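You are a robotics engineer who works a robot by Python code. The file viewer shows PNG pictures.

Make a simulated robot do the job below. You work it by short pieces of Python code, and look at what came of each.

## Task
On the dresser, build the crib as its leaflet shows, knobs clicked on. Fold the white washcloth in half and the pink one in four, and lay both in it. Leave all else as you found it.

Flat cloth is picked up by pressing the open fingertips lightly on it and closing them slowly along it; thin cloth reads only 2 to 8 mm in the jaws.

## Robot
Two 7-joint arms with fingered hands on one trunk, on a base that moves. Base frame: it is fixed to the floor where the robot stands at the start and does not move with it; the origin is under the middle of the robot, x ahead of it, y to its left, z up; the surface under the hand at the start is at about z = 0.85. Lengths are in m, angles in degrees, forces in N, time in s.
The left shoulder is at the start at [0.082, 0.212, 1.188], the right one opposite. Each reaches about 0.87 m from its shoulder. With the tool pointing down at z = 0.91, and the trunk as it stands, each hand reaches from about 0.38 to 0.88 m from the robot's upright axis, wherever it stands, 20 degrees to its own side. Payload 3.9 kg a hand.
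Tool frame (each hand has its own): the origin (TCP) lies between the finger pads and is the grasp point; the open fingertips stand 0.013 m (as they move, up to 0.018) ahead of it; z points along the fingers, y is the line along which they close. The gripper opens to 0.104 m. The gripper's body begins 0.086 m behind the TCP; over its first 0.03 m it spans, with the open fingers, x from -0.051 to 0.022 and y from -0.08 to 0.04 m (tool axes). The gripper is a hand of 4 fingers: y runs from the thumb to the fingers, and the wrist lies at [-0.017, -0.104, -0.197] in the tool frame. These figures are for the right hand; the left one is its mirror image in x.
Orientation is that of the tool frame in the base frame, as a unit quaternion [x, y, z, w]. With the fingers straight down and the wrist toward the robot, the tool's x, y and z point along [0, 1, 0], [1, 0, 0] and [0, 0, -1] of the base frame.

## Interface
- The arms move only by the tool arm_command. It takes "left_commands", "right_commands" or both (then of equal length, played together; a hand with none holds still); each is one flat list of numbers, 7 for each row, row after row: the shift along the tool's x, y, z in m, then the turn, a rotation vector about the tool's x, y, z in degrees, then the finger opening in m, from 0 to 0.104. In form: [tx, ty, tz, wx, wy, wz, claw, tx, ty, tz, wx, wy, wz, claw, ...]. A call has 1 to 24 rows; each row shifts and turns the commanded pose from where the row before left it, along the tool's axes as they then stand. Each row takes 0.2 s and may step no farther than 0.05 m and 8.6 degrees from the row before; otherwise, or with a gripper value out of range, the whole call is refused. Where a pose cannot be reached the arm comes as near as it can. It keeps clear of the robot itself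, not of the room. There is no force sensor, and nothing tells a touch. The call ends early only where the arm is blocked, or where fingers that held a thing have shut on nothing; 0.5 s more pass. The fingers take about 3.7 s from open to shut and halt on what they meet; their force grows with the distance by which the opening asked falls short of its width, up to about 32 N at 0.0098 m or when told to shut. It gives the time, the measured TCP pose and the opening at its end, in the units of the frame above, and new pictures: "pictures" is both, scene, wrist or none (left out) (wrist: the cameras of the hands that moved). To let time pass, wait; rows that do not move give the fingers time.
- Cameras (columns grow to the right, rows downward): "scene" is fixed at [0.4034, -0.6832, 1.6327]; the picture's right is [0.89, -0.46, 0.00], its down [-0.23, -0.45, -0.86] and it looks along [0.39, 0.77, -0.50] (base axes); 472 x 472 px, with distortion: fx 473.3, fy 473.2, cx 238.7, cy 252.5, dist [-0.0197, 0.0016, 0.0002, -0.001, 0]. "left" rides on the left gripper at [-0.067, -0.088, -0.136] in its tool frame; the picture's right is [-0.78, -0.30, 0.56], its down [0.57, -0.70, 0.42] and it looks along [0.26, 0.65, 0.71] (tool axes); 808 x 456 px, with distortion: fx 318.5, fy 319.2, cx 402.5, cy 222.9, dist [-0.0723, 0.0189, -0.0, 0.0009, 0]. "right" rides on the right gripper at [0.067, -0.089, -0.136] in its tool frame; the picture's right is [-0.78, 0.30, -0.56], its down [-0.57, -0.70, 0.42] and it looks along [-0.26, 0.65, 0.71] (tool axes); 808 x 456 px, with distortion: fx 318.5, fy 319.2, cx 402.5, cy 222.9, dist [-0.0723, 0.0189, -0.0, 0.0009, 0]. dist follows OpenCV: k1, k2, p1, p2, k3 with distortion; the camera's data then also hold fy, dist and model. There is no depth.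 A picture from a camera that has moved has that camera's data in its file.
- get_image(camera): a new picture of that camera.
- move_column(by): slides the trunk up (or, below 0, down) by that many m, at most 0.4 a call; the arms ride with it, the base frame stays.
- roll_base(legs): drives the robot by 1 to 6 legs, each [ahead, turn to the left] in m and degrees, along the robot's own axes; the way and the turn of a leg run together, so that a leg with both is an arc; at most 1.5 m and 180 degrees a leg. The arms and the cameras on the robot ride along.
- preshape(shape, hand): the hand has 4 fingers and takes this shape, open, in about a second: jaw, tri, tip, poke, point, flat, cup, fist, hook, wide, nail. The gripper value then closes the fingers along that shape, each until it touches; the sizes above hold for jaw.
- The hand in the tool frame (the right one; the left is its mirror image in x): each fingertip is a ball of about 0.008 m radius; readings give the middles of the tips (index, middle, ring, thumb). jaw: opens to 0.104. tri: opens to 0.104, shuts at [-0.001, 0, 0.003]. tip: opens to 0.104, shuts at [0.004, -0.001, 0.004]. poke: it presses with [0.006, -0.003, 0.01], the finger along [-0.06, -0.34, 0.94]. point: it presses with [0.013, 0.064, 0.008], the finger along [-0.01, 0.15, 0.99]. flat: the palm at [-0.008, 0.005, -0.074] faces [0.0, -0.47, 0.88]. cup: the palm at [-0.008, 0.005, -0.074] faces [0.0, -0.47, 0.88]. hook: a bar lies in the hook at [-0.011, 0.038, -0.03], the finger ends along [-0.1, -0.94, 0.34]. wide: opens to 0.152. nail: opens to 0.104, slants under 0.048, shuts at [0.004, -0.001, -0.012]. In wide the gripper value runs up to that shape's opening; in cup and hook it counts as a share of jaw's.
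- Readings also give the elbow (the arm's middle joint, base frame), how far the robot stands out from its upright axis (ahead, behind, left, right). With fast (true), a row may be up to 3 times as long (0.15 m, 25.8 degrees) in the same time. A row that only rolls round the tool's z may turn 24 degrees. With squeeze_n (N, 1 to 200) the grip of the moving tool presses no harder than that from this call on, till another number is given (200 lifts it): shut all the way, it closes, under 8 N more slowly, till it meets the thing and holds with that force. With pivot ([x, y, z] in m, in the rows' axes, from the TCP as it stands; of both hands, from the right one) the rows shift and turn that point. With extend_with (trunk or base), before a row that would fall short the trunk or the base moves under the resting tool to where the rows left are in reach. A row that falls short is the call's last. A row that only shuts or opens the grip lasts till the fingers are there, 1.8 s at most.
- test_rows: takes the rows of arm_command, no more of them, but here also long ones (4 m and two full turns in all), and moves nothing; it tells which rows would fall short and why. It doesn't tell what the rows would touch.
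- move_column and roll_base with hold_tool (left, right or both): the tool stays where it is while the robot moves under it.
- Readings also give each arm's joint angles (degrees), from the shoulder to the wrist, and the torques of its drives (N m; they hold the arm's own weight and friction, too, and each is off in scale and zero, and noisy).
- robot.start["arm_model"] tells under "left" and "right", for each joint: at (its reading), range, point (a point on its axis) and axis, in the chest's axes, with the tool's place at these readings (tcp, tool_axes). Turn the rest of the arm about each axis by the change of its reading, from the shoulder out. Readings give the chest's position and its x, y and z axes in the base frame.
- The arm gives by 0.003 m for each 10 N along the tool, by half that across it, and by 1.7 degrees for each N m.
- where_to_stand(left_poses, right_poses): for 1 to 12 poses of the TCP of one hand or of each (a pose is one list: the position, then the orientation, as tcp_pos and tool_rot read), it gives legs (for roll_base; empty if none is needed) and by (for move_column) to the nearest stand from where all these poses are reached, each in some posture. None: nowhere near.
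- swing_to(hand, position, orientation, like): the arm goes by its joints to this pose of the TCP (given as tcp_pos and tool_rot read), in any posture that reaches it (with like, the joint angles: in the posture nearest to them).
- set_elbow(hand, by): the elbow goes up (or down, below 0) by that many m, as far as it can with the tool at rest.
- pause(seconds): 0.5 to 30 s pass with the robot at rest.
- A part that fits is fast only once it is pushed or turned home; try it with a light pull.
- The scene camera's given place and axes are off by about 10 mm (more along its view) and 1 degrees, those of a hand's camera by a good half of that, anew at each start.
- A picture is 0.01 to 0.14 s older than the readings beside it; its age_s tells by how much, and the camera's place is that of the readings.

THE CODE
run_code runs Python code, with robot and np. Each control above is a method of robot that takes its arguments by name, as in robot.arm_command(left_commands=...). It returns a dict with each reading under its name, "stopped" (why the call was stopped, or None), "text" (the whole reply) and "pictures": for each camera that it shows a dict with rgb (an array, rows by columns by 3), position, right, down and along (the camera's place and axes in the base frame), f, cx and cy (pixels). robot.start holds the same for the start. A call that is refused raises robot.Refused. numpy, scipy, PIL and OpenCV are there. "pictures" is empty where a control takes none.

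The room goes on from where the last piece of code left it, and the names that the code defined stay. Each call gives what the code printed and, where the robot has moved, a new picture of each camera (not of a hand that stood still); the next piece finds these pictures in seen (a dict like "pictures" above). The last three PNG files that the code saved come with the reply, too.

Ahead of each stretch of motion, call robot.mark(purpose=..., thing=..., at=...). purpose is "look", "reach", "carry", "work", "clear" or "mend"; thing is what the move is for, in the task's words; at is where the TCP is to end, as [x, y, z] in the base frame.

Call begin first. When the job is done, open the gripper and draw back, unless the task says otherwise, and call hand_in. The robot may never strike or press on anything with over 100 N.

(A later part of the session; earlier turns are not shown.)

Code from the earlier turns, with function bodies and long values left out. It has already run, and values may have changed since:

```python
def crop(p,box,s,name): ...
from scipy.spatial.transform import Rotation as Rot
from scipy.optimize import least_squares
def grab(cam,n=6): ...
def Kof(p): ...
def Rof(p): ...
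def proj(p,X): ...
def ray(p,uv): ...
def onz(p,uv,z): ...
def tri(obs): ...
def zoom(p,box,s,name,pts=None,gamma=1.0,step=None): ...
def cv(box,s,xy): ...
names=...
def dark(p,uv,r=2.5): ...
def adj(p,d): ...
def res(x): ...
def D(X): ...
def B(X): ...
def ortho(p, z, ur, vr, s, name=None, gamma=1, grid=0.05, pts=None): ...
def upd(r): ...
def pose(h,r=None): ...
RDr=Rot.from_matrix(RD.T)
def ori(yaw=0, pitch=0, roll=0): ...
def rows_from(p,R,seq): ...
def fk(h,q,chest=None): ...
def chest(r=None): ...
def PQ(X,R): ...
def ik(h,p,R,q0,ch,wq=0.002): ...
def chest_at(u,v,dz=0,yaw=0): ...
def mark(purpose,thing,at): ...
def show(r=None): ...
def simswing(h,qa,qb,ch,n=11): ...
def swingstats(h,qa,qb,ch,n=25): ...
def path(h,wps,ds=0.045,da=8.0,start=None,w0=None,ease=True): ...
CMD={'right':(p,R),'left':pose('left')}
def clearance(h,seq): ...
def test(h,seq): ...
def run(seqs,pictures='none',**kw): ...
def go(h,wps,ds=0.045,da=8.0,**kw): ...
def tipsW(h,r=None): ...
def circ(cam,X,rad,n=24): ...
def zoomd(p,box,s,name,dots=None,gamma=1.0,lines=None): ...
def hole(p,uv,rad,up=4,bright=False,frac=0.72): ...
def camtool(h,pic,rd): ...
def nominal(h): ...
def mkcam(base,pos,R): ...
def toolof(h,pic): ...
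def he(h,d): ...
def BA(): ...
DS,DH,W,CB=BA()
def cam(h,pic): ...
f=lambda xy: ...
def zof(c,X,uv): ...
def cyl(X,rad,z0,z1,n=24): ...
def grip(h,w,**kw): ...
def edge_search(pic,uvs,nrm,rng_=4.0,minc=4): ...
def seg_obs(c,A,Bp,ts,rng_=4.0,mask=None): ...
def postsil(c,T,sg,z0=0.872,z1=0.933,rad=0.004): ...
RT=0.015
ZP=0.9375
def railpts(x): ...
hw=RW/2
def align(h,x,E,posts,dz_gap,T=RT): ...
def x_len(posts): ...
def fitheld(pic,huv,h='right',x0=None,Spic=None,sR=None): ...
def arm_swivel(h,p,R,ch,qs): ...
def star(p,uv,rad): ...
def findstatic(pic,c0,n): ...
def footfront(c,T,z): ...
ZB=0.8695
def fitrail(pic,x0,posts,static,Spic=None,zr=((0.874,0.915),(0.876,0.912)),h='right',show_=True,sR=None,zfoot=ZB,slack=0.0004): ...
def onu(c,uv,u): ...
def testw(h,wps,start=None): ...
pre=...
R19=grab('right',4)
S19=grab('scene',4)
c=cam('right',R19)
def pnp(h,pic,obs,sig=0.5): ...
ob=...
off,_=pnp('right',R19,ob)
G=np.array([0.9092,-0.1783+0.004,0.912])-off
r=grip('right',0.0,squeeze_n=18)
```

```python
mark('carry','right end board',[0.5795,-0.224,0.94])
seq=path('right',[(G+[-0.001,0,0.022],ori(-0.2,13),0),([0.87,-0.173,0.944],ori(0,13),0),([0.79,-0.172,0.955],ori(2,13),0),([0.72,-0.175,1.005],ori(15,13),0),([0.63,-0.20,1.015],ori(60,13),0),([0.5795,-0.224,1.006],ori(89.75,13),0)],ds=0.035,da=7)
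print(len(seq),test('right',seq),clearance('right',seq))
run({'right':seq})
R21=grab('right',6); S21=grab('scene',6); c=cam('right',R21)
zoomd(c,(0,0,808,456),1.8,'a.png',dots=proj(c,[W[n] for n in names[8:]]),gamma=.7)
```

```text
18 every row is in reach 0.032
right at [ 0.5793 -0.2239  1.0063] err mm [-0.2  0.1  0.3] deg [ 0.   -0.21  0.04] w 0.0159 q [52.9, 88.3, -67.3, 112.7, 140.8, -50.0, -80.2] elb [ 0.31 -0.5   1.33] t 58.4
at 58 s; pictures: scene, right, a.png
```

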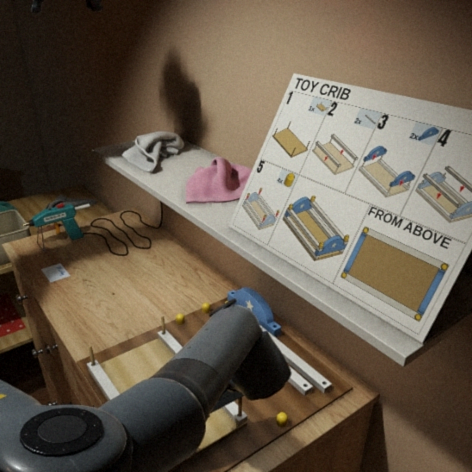

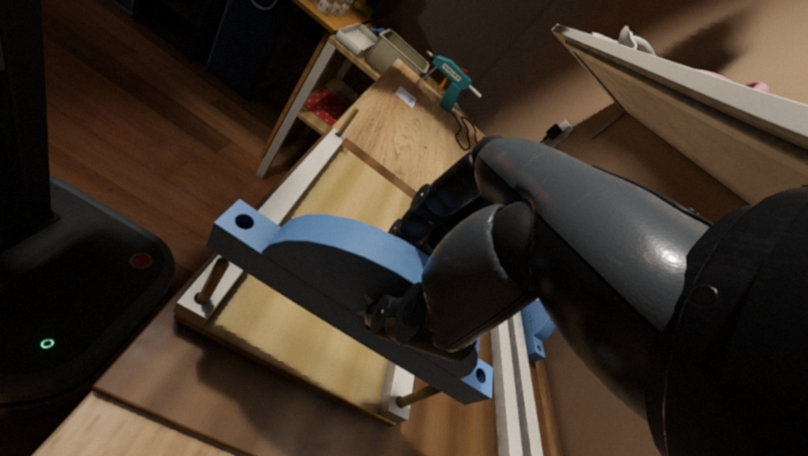

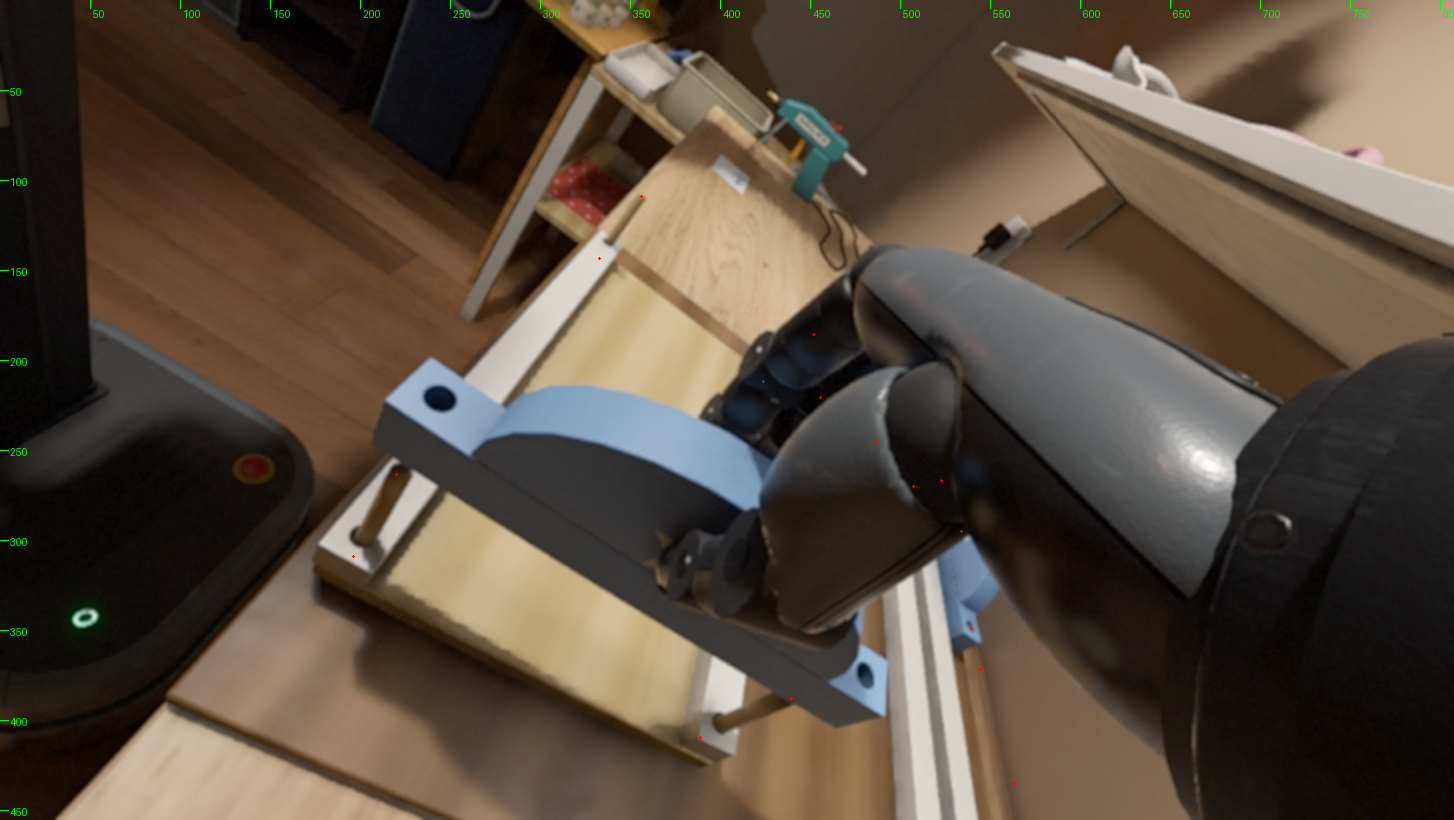

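```python
BL=np.linalg.norm(W['bAL']-W['bAR']); BT=0.0248; bl=BL/2+0.011
def boardedges(sg=1):
    # sg=+1: right hand (camera at local +v end), -1: left hand
    E={'nb':([-hw,bl,-BT],[-hw,-bl,-BT],np.linspace(.03,.97,14)),
       'lugn':([-hw,sg*bl,0],[-hw,sg*0.073,0],np.linspace(.15,.85,4)),'lugf':([hw,sg*bl,0],[hw,sg*0.073,0],np.linspace(.15,.85,4)),
       'end':([-hw,sg*bl,0],[hw,sg*bl,0],np.linspace(.2,.8,4)),'endv':([-hw,sg*bl,0],[-hw,sg*bl,-BT],np.linspace(.2,.8,4)),
       'end2':([-hw,-sg*bl,0],[hw,-sg*bl,0],np.linspace(.2,.8,4)),'endv2':([-hw,-sg*bl,0],[-hw,-sg*bl,-BT],np.linspace(.2,.8,4)),
       'lugn2':([-hw,-sg*bl,0],[-hw,-sg*0.08,0],np.linspace(.2,.8,3))}
    return E
def partpts(x,yaw0):
    Rm=Rot.from_rotvec(x[3:6])*Rot.from_euler('z',yaw0,degrees=True); return lambda L: B(Rm.apply(np.array(L,float))+x[:3])
def fitpart(h,pic,x0,yaw0,Lh,T,EDG,huv,posts,sils,points,fixed=(),slack=0.0004,box=(60,0,660,456),sc=2.5,Sobs=(),csig=(.003,.006)):
    """huv: pixels of holes (+v local, -v local); posts: the two they go on; sils: {post:(z0,z1)}; points: [(name or X,uv,sigma)]; fixed: static edges [(A,B,ts,sigma)]"""
    c0=cam(h,pic); x=np.r_[x0,np.zeros(6),np.zeros(4)]
    cc=lambda x: adj(c0,x[6:12])
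    def PT(x,n): return W[n]+(np.r_[x[12+2*posts.index(n):14+2*posts.index(n)],0] if n in posts else 0)
    eo=[];po=[];fo=[]
    def res(x):
        c=cc(x); f=partpts(x,yaw0); r=[]
        for n,uv,s in points:
            X=n if not isinstance(n,str) else (np.r_[PT(x,n)[:2],ZP] if n[0]=='t' else W[n]); r+=list((proj(c,X)[0]-uv)/s)
        for s,uv in zip((1,-1),huv):
            if uv is not None: r+=list((proj(c,f([0,s*Lh/2,0]))[0]-uv)/0.3)
        for cs,L,uv,s in Sobs: r+=list((proj(cs,f(L))[0]-uv)/s)
        for k,ob in eo:
            A,Bp=f(EDG[k][0]),f(EDG[k][1]); uv=proj(c,A+np.outer([o[0] for o in ob],Bp-A)); r+=[(u-o[1])@o[2]/1.0 for u,o in zip(uv,ob)]
        for n,sg,ob in po:
            A,Bp=postsil(c,PT(x,n),sg,*sils[n]); uv=proj(c,A+np.outer([o[0] for o in ob],Bp-A)); r+=[(u-o[1])@o[2]/0.8 for u,o in zip(uv,ob)]
        for (A,Bp,ts,s),ob in fo:
            uv=proj(c,A+np.outer([o[0] for o in ob],Bp-A)); r+=[(u-o[1])@o[2]/s for u,o in zip(uv,ob)]
        r+=list(x[6:9]/csig[0])+list(x[9:12]/csig[1])+list(x[12:]/slack)+list((x[3:6]-x0[3:6])/.04)+list((x[:3]-x0[:3])/.004)
        return np.array(r)
    for it,rg in enumerate((0,4,3,2,2)):
        if it:
            c=cc(x); f=partpts(x,yaw0); eo=[];po=[];fo=[]
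            for k,(A,Bp,ts) in EDG.items():
                ob=seg_obs(c,f(A),f(Bp),ts,rg)
                if ob: eo.append((k,ob))
            for n in sils:
                for sg in (1,-1):
                    ob=seg_obs(c,*postsil(c,PT(x,n),sg,*sils[n]),np.linspace(0,1,7),min(rg,3))
                    if ob: po.append((n,sg,ob))
            for F in fixed:
                ob=seg_obs(c,F[0],F[1],F[2],min(rg,3))
                if ob: fo.append((F,ob))
        s=least_squares(res,x,x_scale=0.001,loss='soft_l1'); x=s.x
    c=cc(x); f=partpts(x,yaw0); sd=np.sqrt(np.diag(np.linalg.inv(s.jac.T@s.jac)))
    print('cost',round(s.cost,1),'n',len(s.fun),'camcorr',(D(x[6:9])*1000).round(1),np.degrees(x[9:12]).round(2),'part rot',np.degrees(x[3:6]).round(2),'postshift',(x[12:]*1000).round(1),'sd',(sd[:3]*1000).round(1))
    print('pts',(s.fun[:2*len(points)].reshape(-1,2)*np.array([p[2] for p in points])[:,None]).round(1).tolist() if points else '')
    E=[]
    for n,sg in zip(posts,(1,-1)):
        e=D(f([0,sg*Lh/2,-T])-np.r_[PT(x,n)[:2],ZP]); E.append(e); print('hole-post mm',n,(e*1000).round(2))
    dots=[o[1] for k,ob in eo+fo for o in ob]+[o[1] for i,sg,ob in po for o in ob]+[p[1] for p in points]+[u for u in huv if u is not None]
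    zoomd(pic,box,sc,'a.png',dots=dots,gamma=.7)
    zoomd(pic,box,sc,'b.png',gamma=.7,lines=[proj(c,np.linspace(f(A),f(Bp),8)) for A,Bp,_ in EDG.values()]+[proj(c,np.linspace(*postsil(c,PT(x,n),sg,sils[n][0],0.934),5)) for n in sils for sg in (1,-1)]+[proj(c,np.linspace(F[0],F[1],8)) for F in fixed])
    return x,E
def align2(h,x,E,yaw0,Lh,T):
    Rm=Rot.from_rotvec(x[3:6])*Rot.from_euler('z',yaw0,degrees=True); cb=Rm.apply([0,0,-T])+x[:3]
    hs=[Rm.apply([0,s*Lh/2,-T])+x[:3] for s in (1,-1)]; ps=[hs[i]-E[i] for i in range(2)]
    d=ps[0]-ps[1]; Rt=Rot.from_euler('z',np.arctan2(d[1],d[0])-np.pi/2); ct=(ps[0]+ps[1])/2
    dR=Rt*Rm.inv(); return dR.apply(D(CMD[h][0])-cb)+ct,RDr*dR*RDr.inv()*CMD[h][1]
zoom(R21,(160,180,300,330),8,'a.png',gamma=.6); zoom(R21,(370,320,560,440),7,'b.png',gamma=.6); zoom(R21,(310,90,390,170),10,'c.png',gamma=.6)
```

```text
at 58 s; pictures: a.png, b.png, c.png
```

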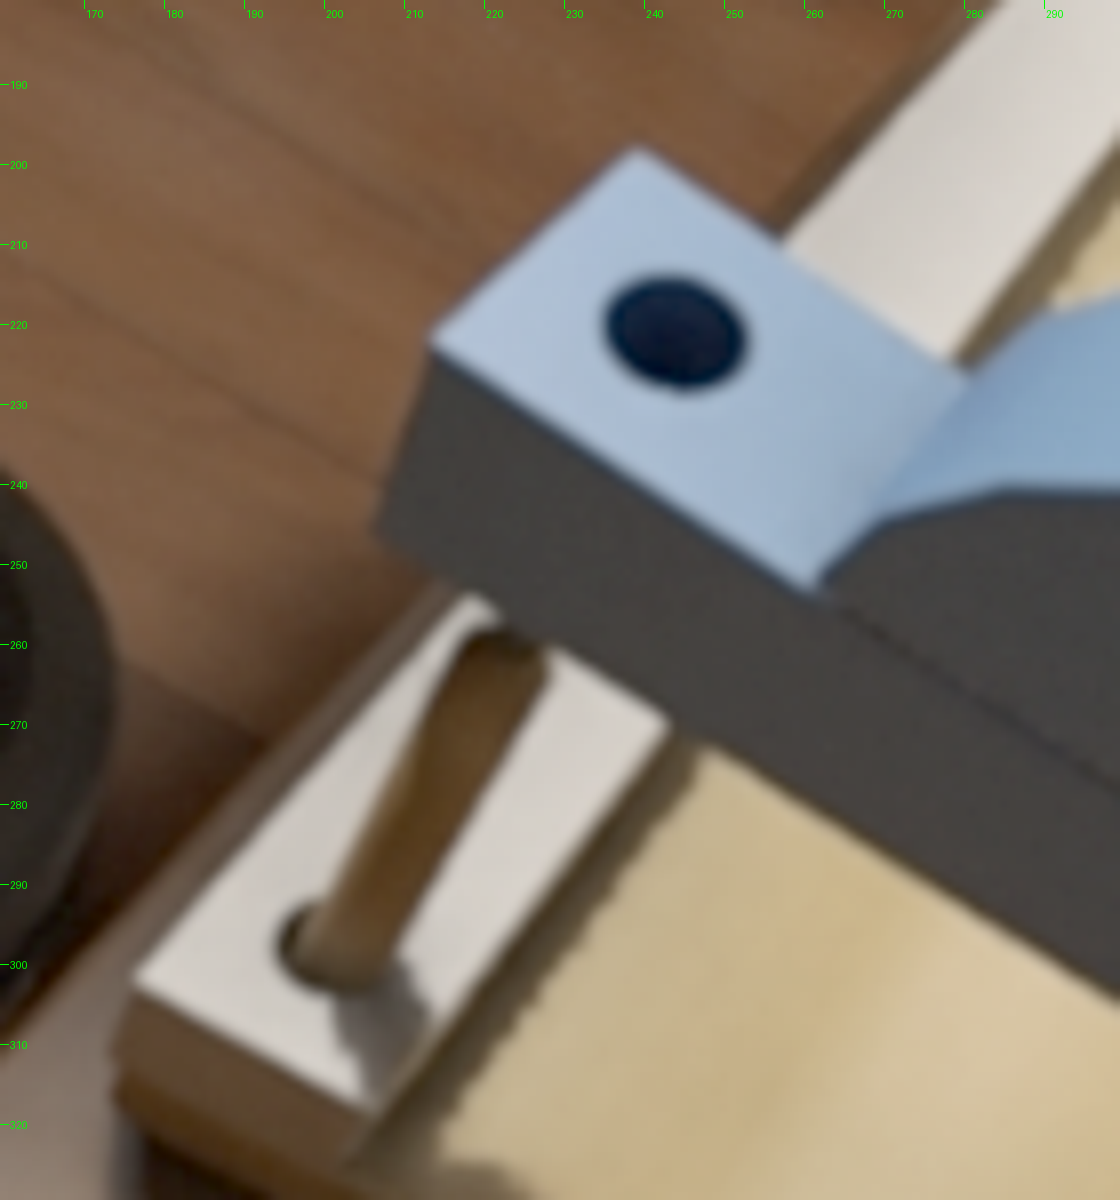

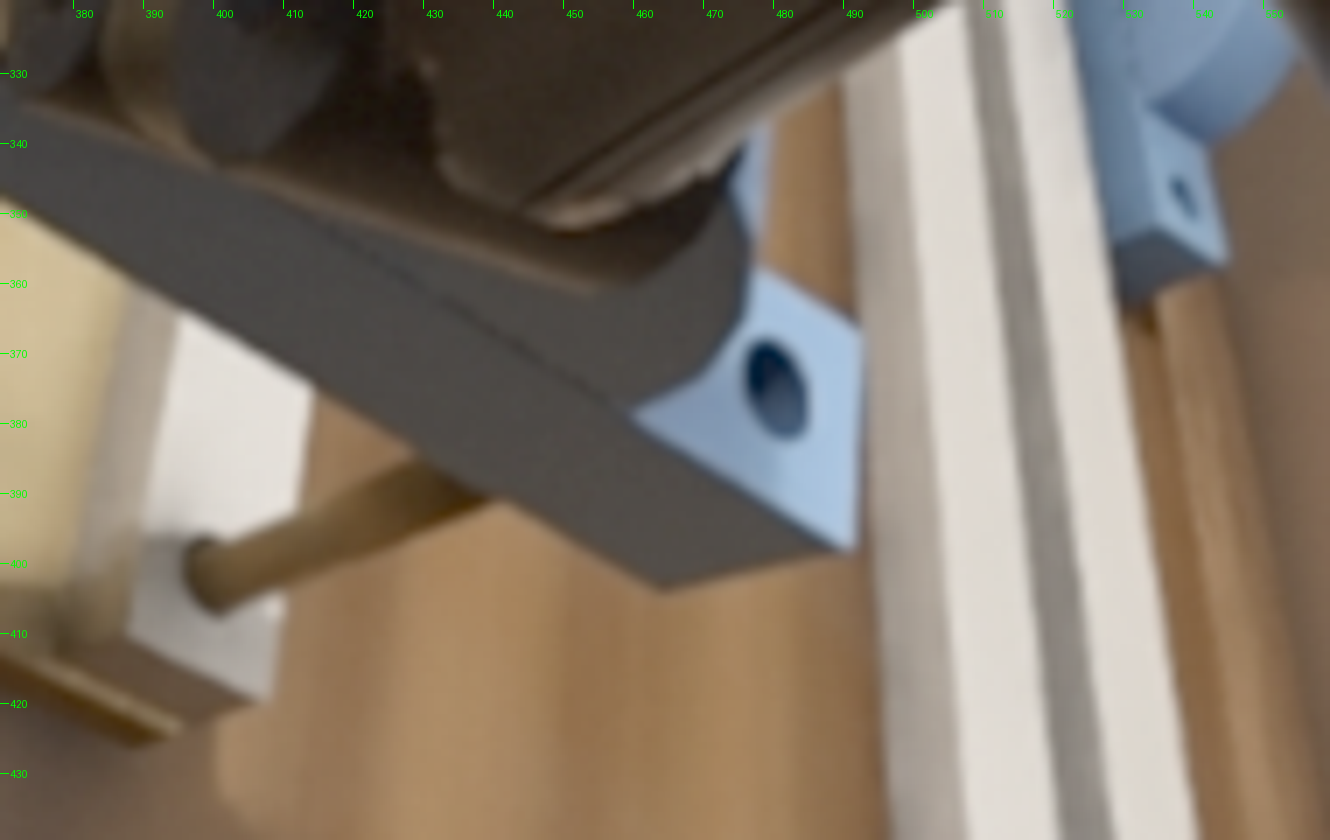

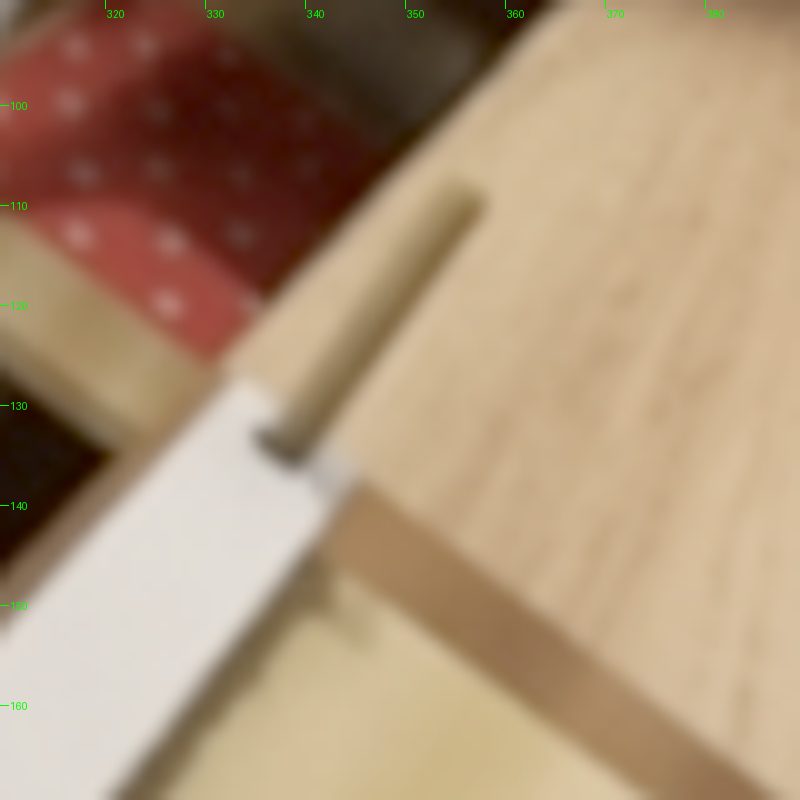

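```python
ZR1=ZB+RT
huv=[hole(R21,(243.5,221),12)[0],hole(R21,(480.5,375),9)[0]]
pts=[('tNR',cv((160,180),8,(502,641)),1.0),('tNL',cv((310,90),10,(470,183)),0.8),('bAR',cv((370,320),7,(1186,198)),0.5),
     (np.r_[W['tNR'][:2],ZR1],cv((160,180),8,(333,945)),1.5),(np.r_[W['tFR'][:2],ZR1],cv((370,320),7,(207,574)),1.2),(np.r_[W['tNL'][:2],ZR1],cv((310,90),10,(282,445)),1.0)]
x,E=fitpart('right',R21,np.r_[0.5835,-0.224,0.976,0,0,0],89.75,BL,BT,boardedges(1),huv,['tNR','tFR'],{'tNR':(0.89,0.93),'tFR':(0.89,0.925),'tNL':(0.89,0.93)},pts,box=(160,90,560,440),sc=3.2)
```

```text
cost 14.3 n 114 camcorr [-1.2 -1.6 -0.1] [-0.06 -0.2  -0.02] part rot [ 5.24 -1.3  -2.65] postshift [ 0.1  0.1  0.1 -0.1] sd [0.5 0.7 1. ]
pts [[1.2, 0.4], [0.5, -0.2], [0.0, -0.2], [1.5, 0.5], [-0.2, 1.4], [0.1, 1.4]]
hole-post mm tNR [-0.07  4.92 12.65]
hole-post mm tFR [-0.31 -3.34 16.22]
at 58 s; pictures: a.png, b.png
```

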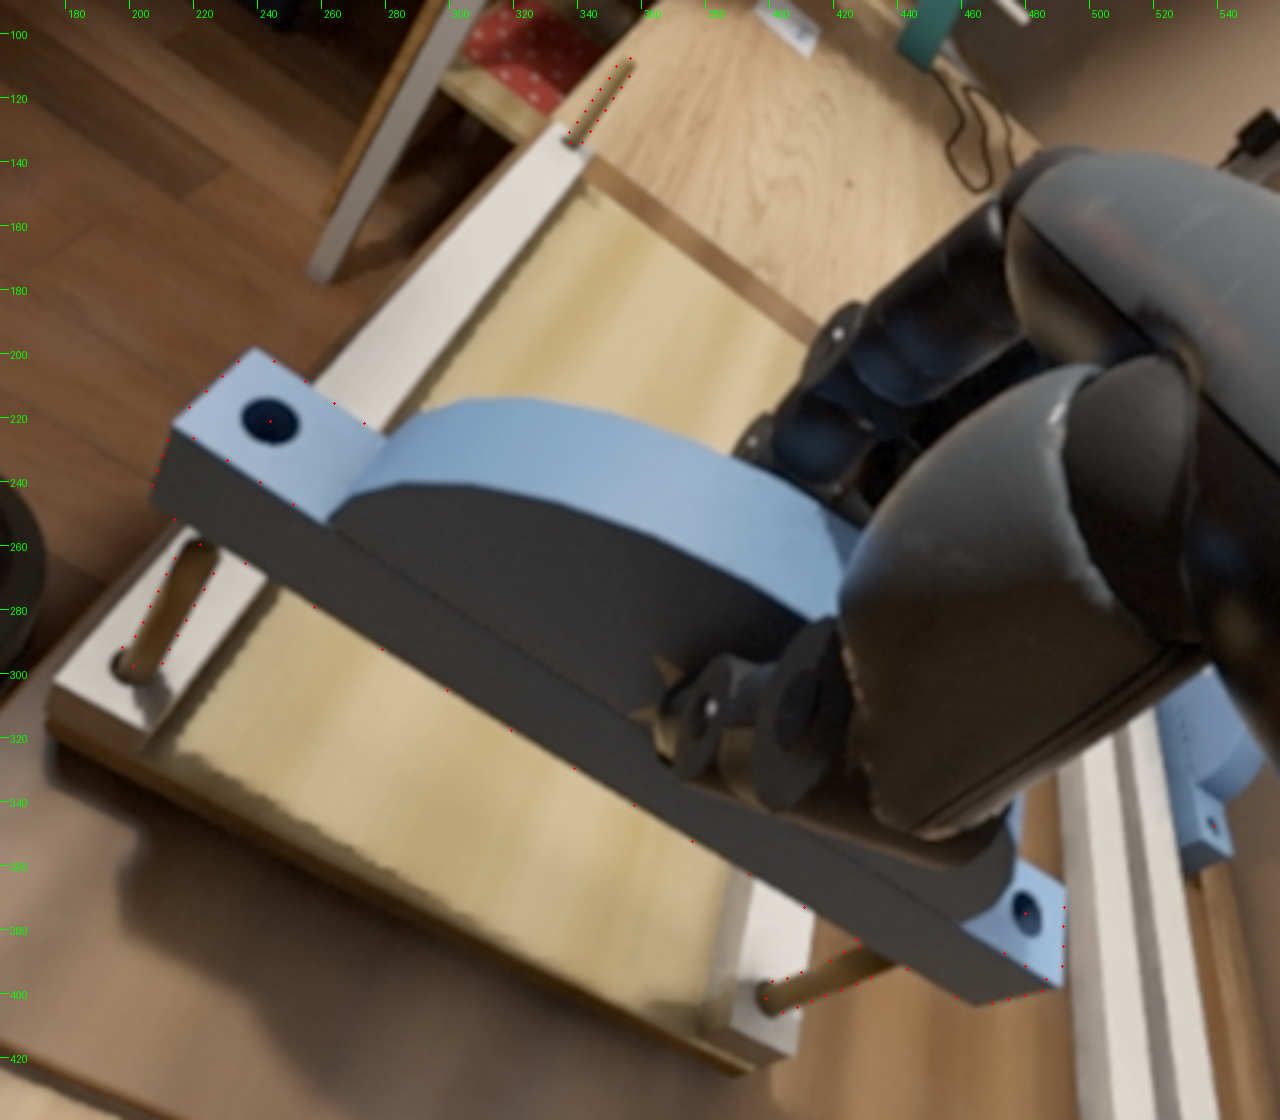

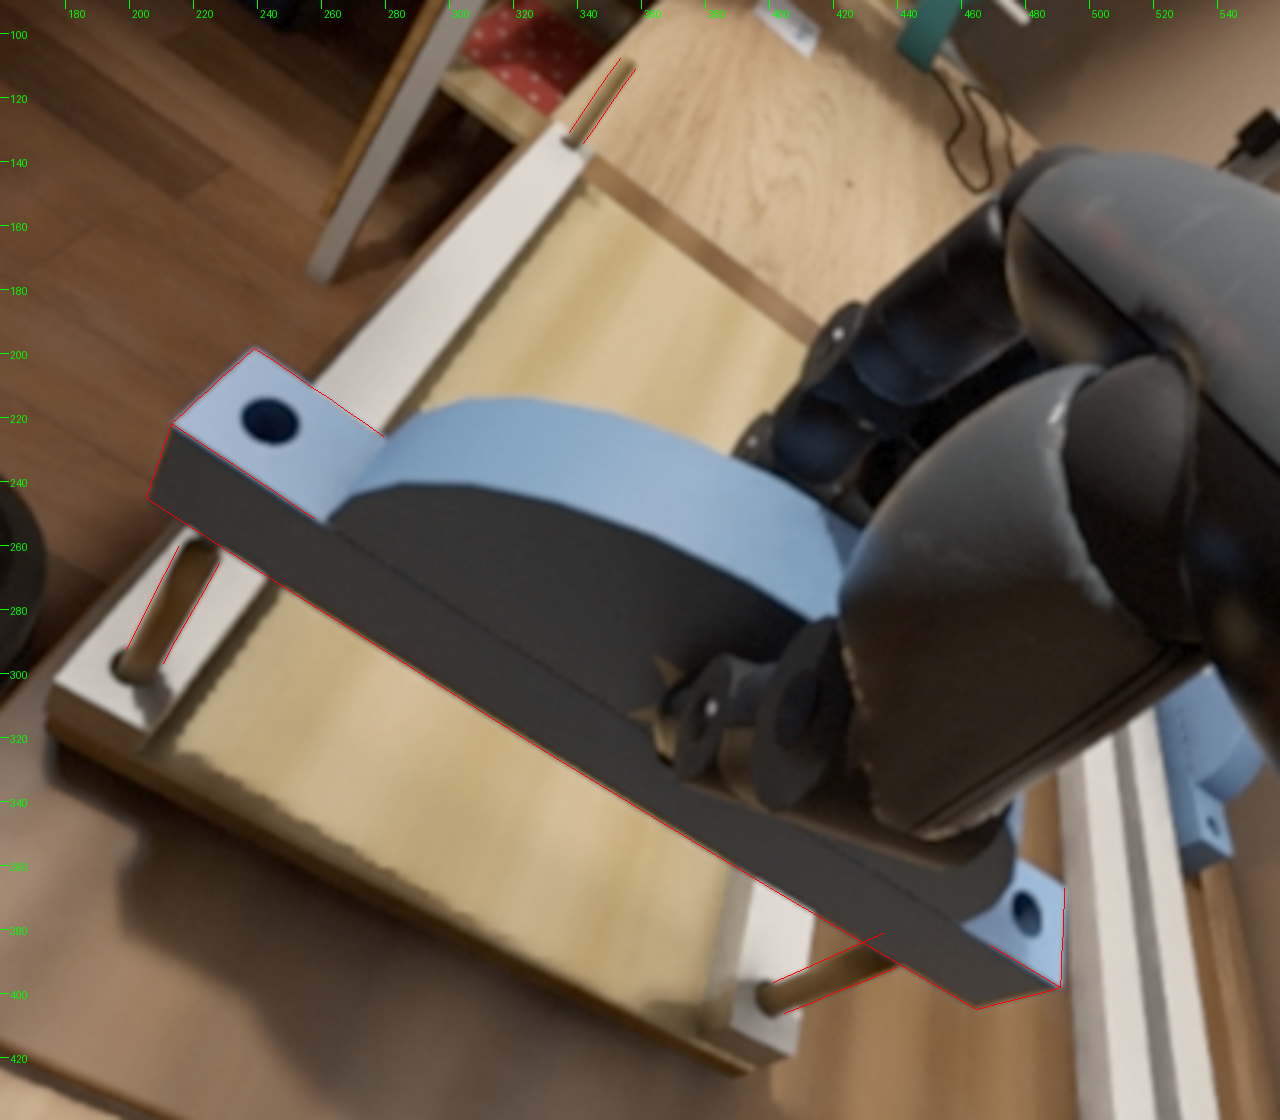

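```python
Xa,Ra=align2('right',x,E,89.75,BL,BT); print(Xa)
go('right',[(Xa+[0,0,0.004],Ra,0)],ds=0.005,da=2.5)
R22=grab('right',6); c=cam('right',R22)
def predict(h,pic,x):
    return adj(cam(h,pic),x[6:12])
cp=predict('right',R22,x)
huv=[hole(R22,huv[0],12)[0],hole(R22,huv[1],9)[0]]; print(huv)
zoomd(R22,(160,90,560,440),3.2,'a.png',dots=proj(cp,[np.r_[W[n][:2],z] for n in ('tNR','tFR','tNL') for z in (ZR1,ZP)]+[W['bAR']]),gamma=.6)
```

```text
[ 0.5808368  -0.21999942  0.99149133]
right at [ 0.5804 -0.2199  0.9952] err mm [-0.4  0.1 -0.3] deg [-0.13  0.19  0.01] w 0.0156 q [55.8, 85.1, -69.8, 112.9, 132.7, -51.8, -73.4] elb [ 0.32 -0.5   1.32] t 59.5
[array([245.04048777, 221.09508547]), array([481.20341435, 376.31814236])]
at 59 s; pictures: scene, right, a.png
```

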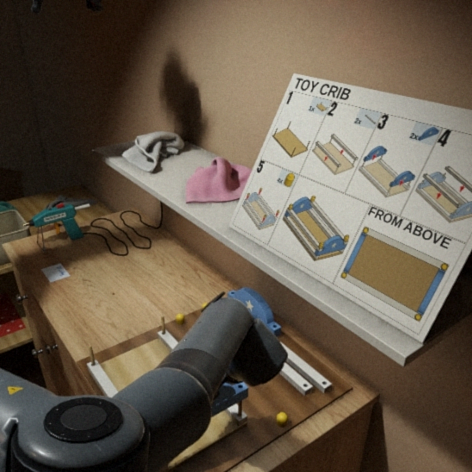

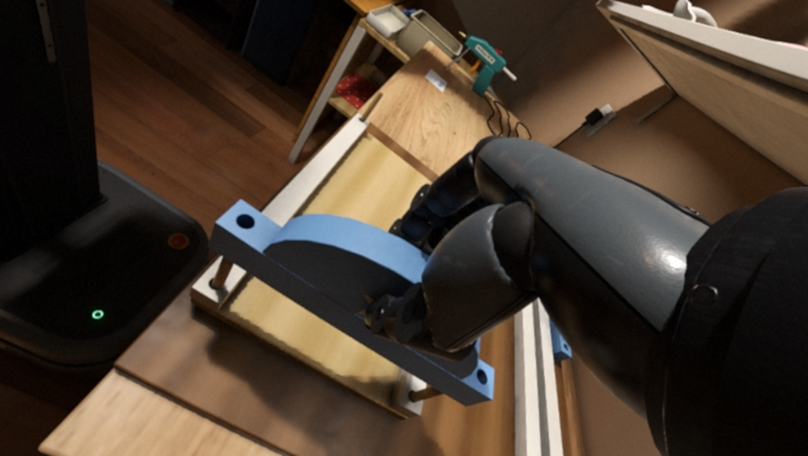

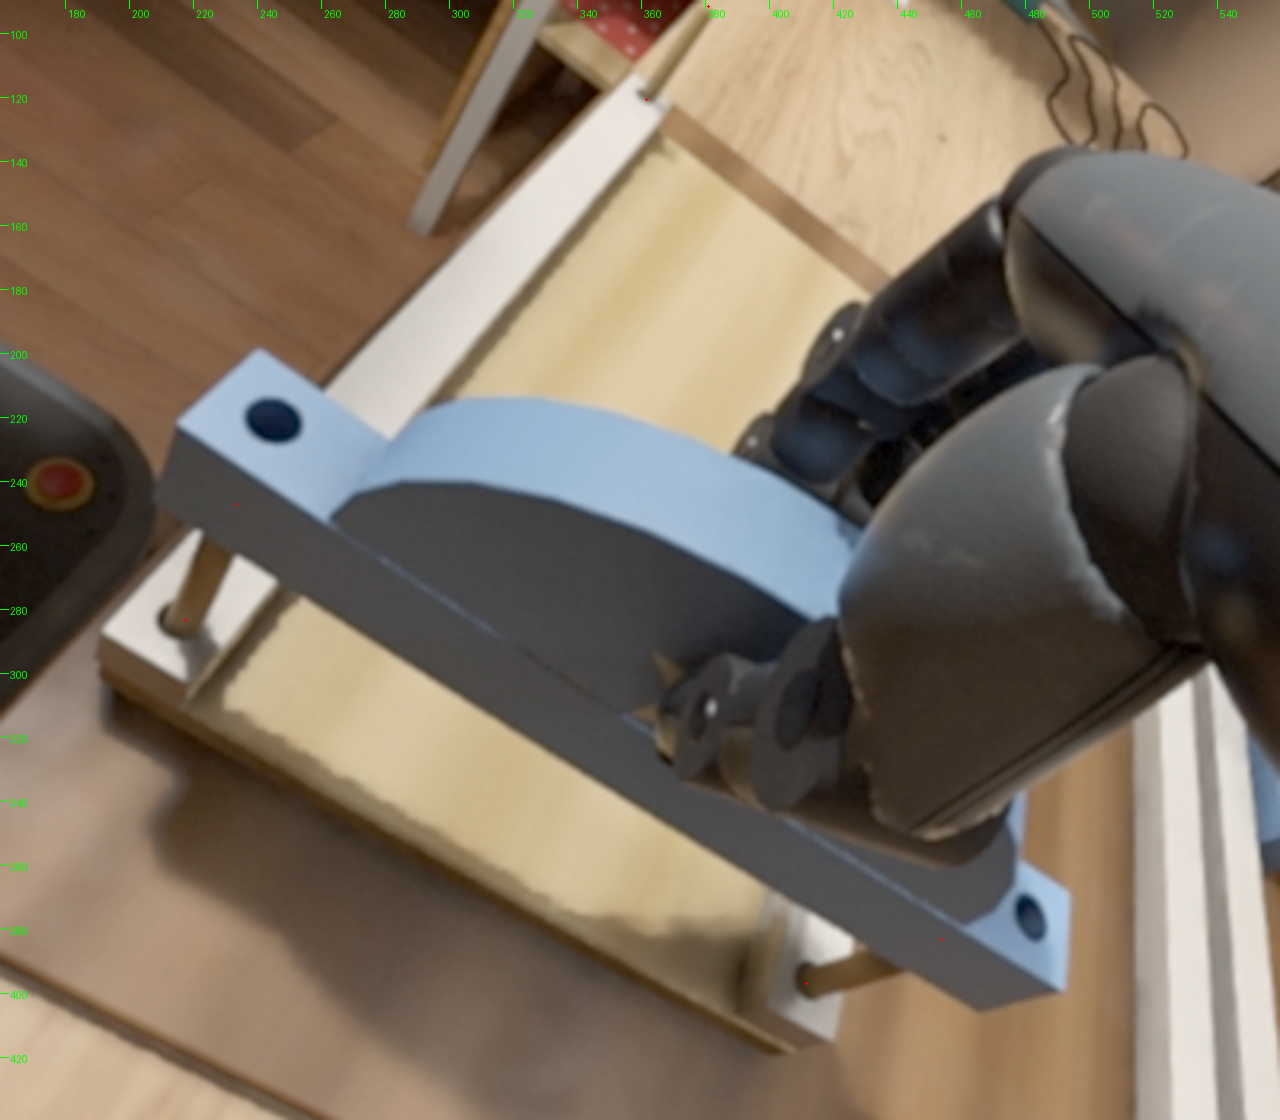

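```python
S22=grab('scene',6); cs=cam('scene',S22); f=lambda xy:cv((160,90),3.2,xy)
pts=[('bAR',dark(R22,proj(cp,W['bAR'])[0],2.5),0.5),(np.r_[W['tNR'][:2],ZR1],f((180,619)),1.5),(np.r_[W['tFR'][:2],ZR1],f((807,979)),1.2),(np.r_[W['tNL'][:2],ZR1],f((646,95)),1.0)]
x0=np.r_[0.5835,-0.224,ZP+BT+0.004,0,0,0]
sF=dark(S22,proj(cs,partpts(x0,89.75)([0,-BL/2,0]))[0],2.6)
args=(89.75,BL,BT,boardedges(1),huv,['tNR','tFR'],{'tNR':(0.889,0.915),'tFR':(0.889,0.912),'tNL':(0.89,0.93)},pts)
x1,E1_=fitpart('right',R22,x0,*args,box=(160,90,580,440),sc=3.2)
x,E=fitpart('right',R22,x0,*args,box=(160,90,580,440),sc=3.2,Sobs=[(cs,[0,-BL/2,0],sF,0.3)])
zoomd(S22,(205,370,265,430),12,'c.png',dots=[sF,proj(cs,partpts(x1,89.75)([0,-BL/2,0]))[0]],gamma=.6)
```

```text
cost 11.7 n 108 camcorr [-1.6 -0.9 -0.4] [-0.13 -0.3  -0.08] part rot [-0.14 -0.15 -0.86] postshift [ 0.1  0.1  0.3 -0.2] sd [0.6 0.7 1.2]
pts [[0.2, 0.0], [1.6, 0.4], [-0.2, 1.5], [0.3, 0.8]]
hole-post mm tNR [-0.3   1.09  2.81]
hole-post mm tFR [-0.51 -1.26  3.29]
cost 12.1 n 110 camcorr [-1.6 -0.6 -0.1] [-0.18 -0.31 -0.08] part rot [-0.22 -0.17 -0.86] postshift [ 0.1  0.1  0.2 -0.2] sd [0.5 0.5 0.9]
pts [[0.1, 0.1], [1.6, 0.6], [-0.3, 1.6], [0.4, 0.8]]
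hole-post mm tNR [-0.32  1.2   2.98]
hole-post mm tFR [-0.51 -1.21  3.51]
at 59 s; pictures: a.png, b.png, c.png
```

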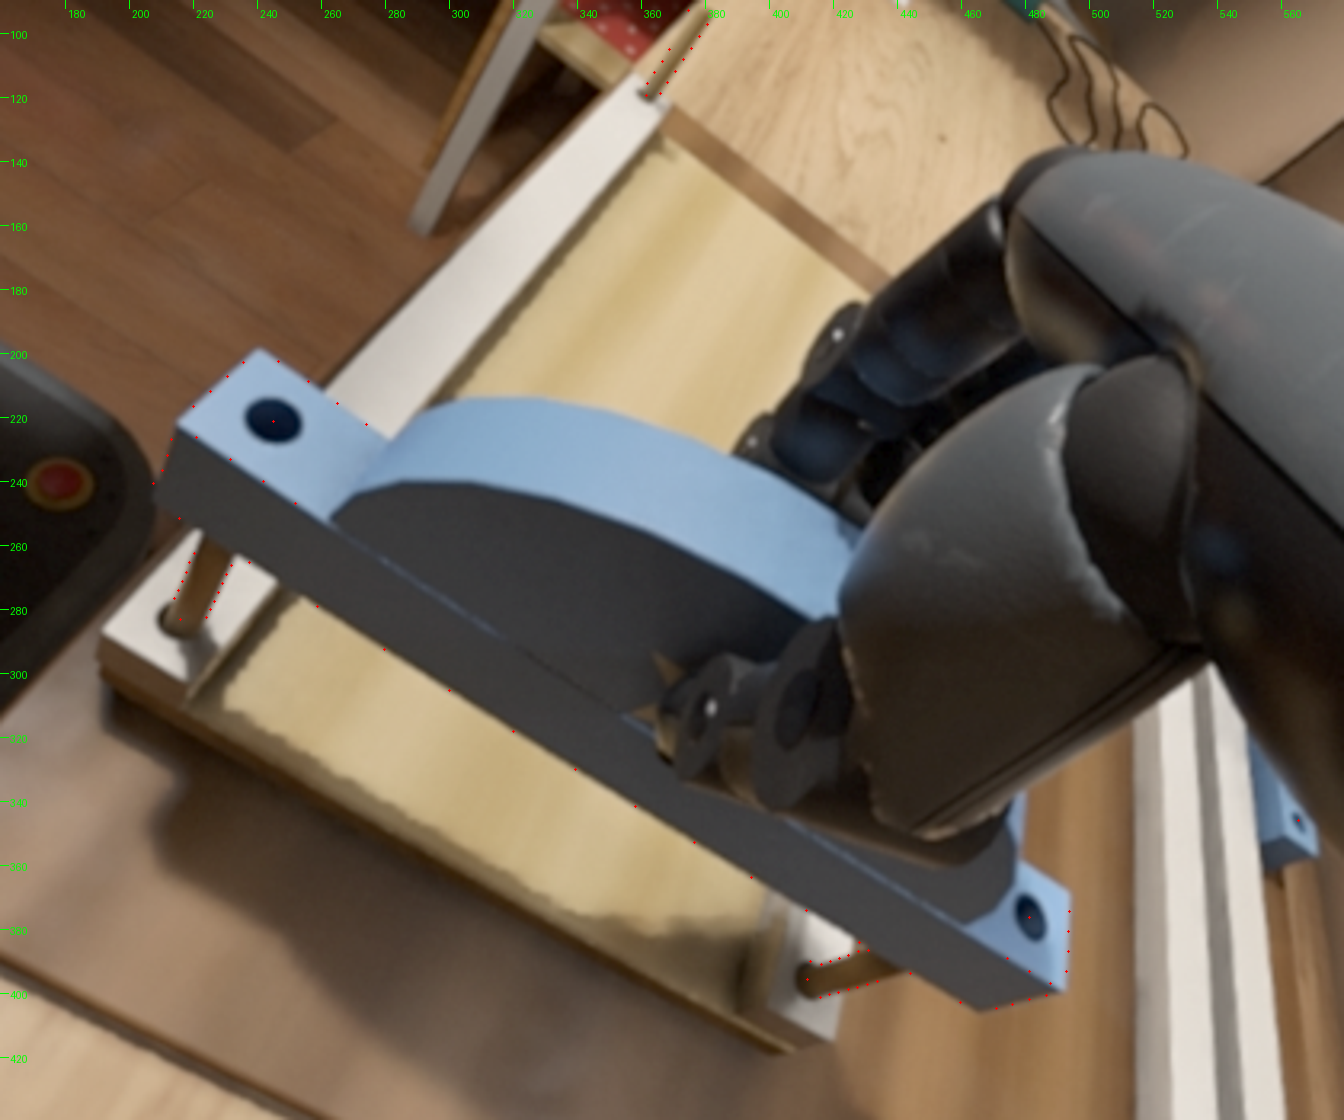

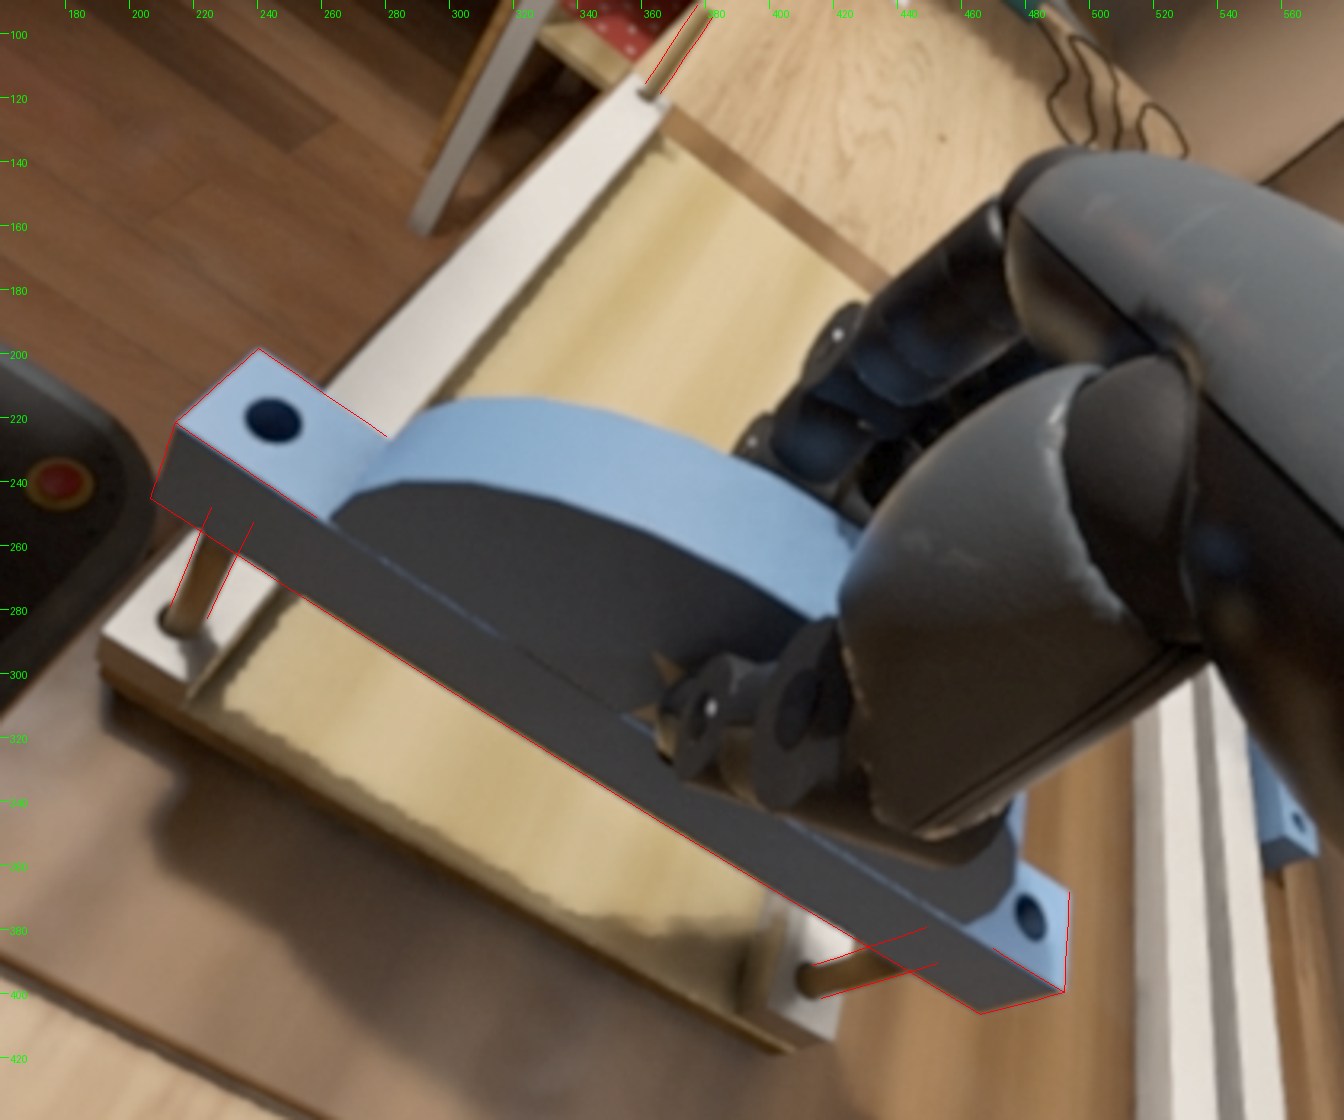

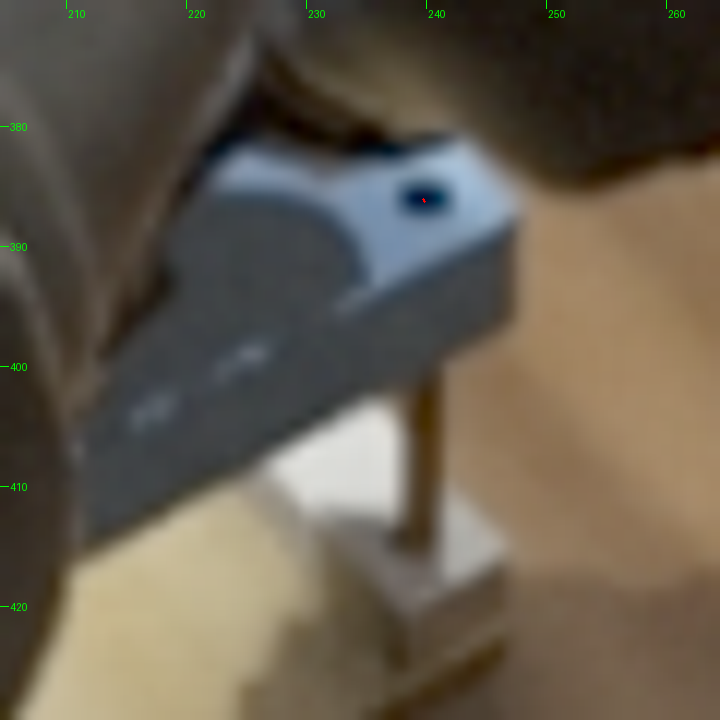

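```python
Xa,Ra=align2('right',x,E,89.75,BL,BT); print(Xa)
go('right',[(Xa+[0,0,0.001],Ra,0),(Xa+[0,0,-0.022],Ra,0)],ds=0.005)
R23=grab('right',3); zoom(R23,(160,160,580,440),3,'a.png',gamma=.7)
```

```text
[ 0.58135879 -0.22023423  0.99227072]
right at [ 0.5812 -0.2207  0.9698] err mm [-0.2 -0.4 -0.5] deg [-0.33 -0.03  0.04] w 0.0156 q [55.7, 82.5, -72.7, 110.2, 132.4, -50.6, -76.5] elb [ 0.33 -0.49  1.31] t 61.3
at 61 s; pictures: scene, right, a.png
```

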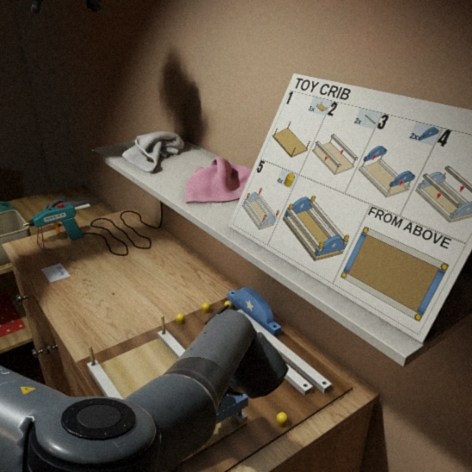

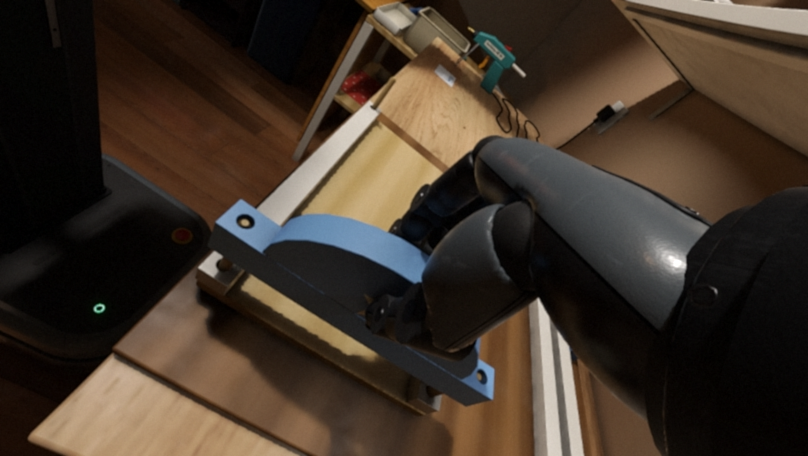

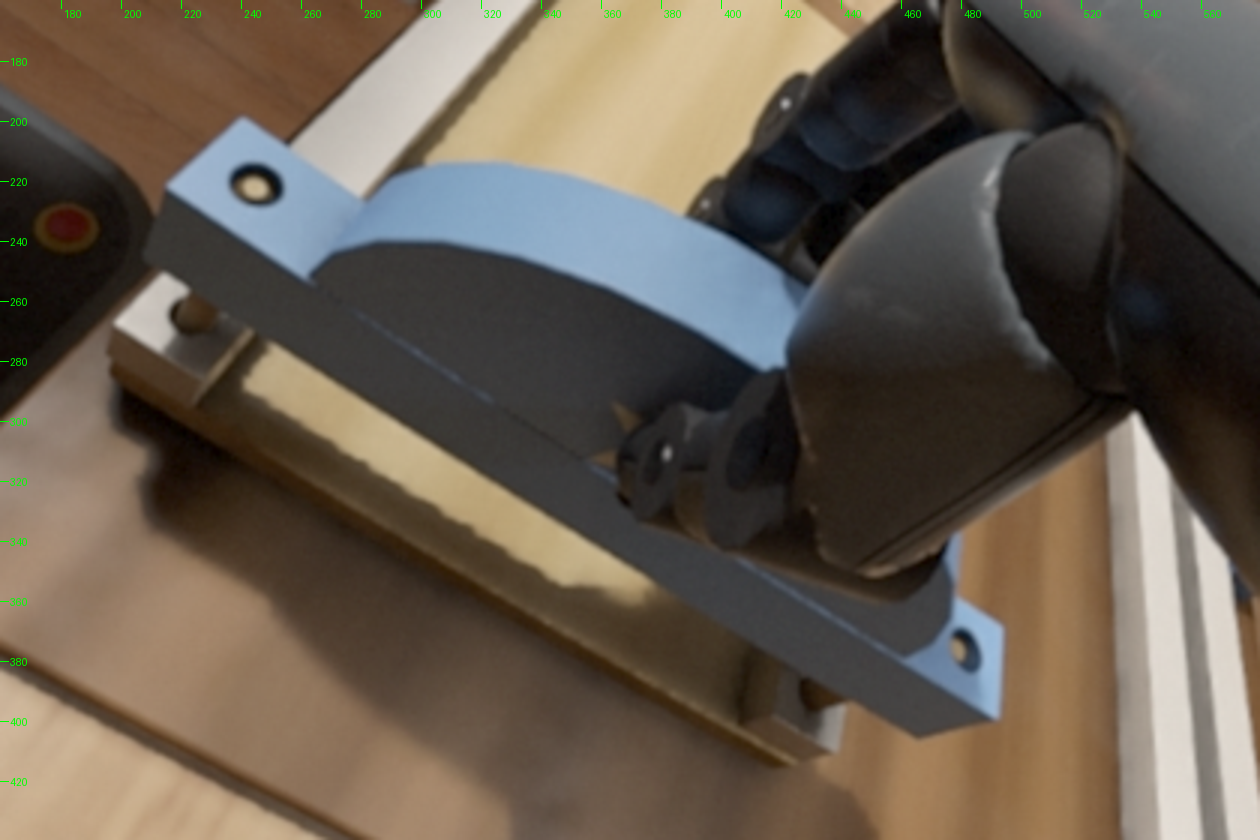

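```python
go('right',[(Xa+[0,0.0003,-0.0525],Ra,0)],ds=0.011)
mark('clear','right end board',[0.62,-0.22,1.02])
grip('right',0.036)
R24=grab('right',3); zoom(R24,(160,160,580,440),2.5,'a.png',gamma=.7)
CMD['left']=pose('left')
sr=path('right',[(Xa+[0,0,-0.005],Ra,0.036),([0.60,-0.215,1.02],ori(65,12),0.036),([0.66,-0.19,1.02],ori(0,12),0.036)],ds=0.03,da=6)
sl=path('left',[([0.575,0.26,1.38],ori(0,15),0.09),([0.575,0.21,1.14],ori(0,24),0.06),([0.68,0.12,1.0],ori(0,24),0.04)])
print(len(sr),len(sl),test('right',sr),test('left',sl),clearance('left',sl),clearance('right',sr))
```

```text
right at [ 0.5808 -0.2197  0.9409] err mm [-0.5  0.3  1.1] deg [-0.33 -0.03  0.04] w 0.0156 q [53.1, 79.4, -73.3, 107.5, 130.9, -49.1, -78.4] elb [ 0.34 -0.49  1.3 ] t 62.4
right at [ 0.5809 -0.2197  0.9397] err mm [-0.4  0.2 -0.1] deg [-0.33 -0.03  0.04] w 0.0342 q [53.1, 79.4, -73.4, 107.5, 130.8, -49.0, -78.5] elb [ 0.34 -0.49  1.3 ] t 63.7
18 16 every row is in reach left hand would fall short: row 6, 7, 8, 9, 10, 11, 12, 13, 14, 15 (row 6: joint 1, 4 at its end (1 is at the shoulder); short by 0.022 m and 2.0 degrees; another posture of the arm reaches the last pose; with extend_with the robot looks for a place from which the rows are in reach) 0.08 0.061
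at 64 s; pictures: scene, right, a.png
```

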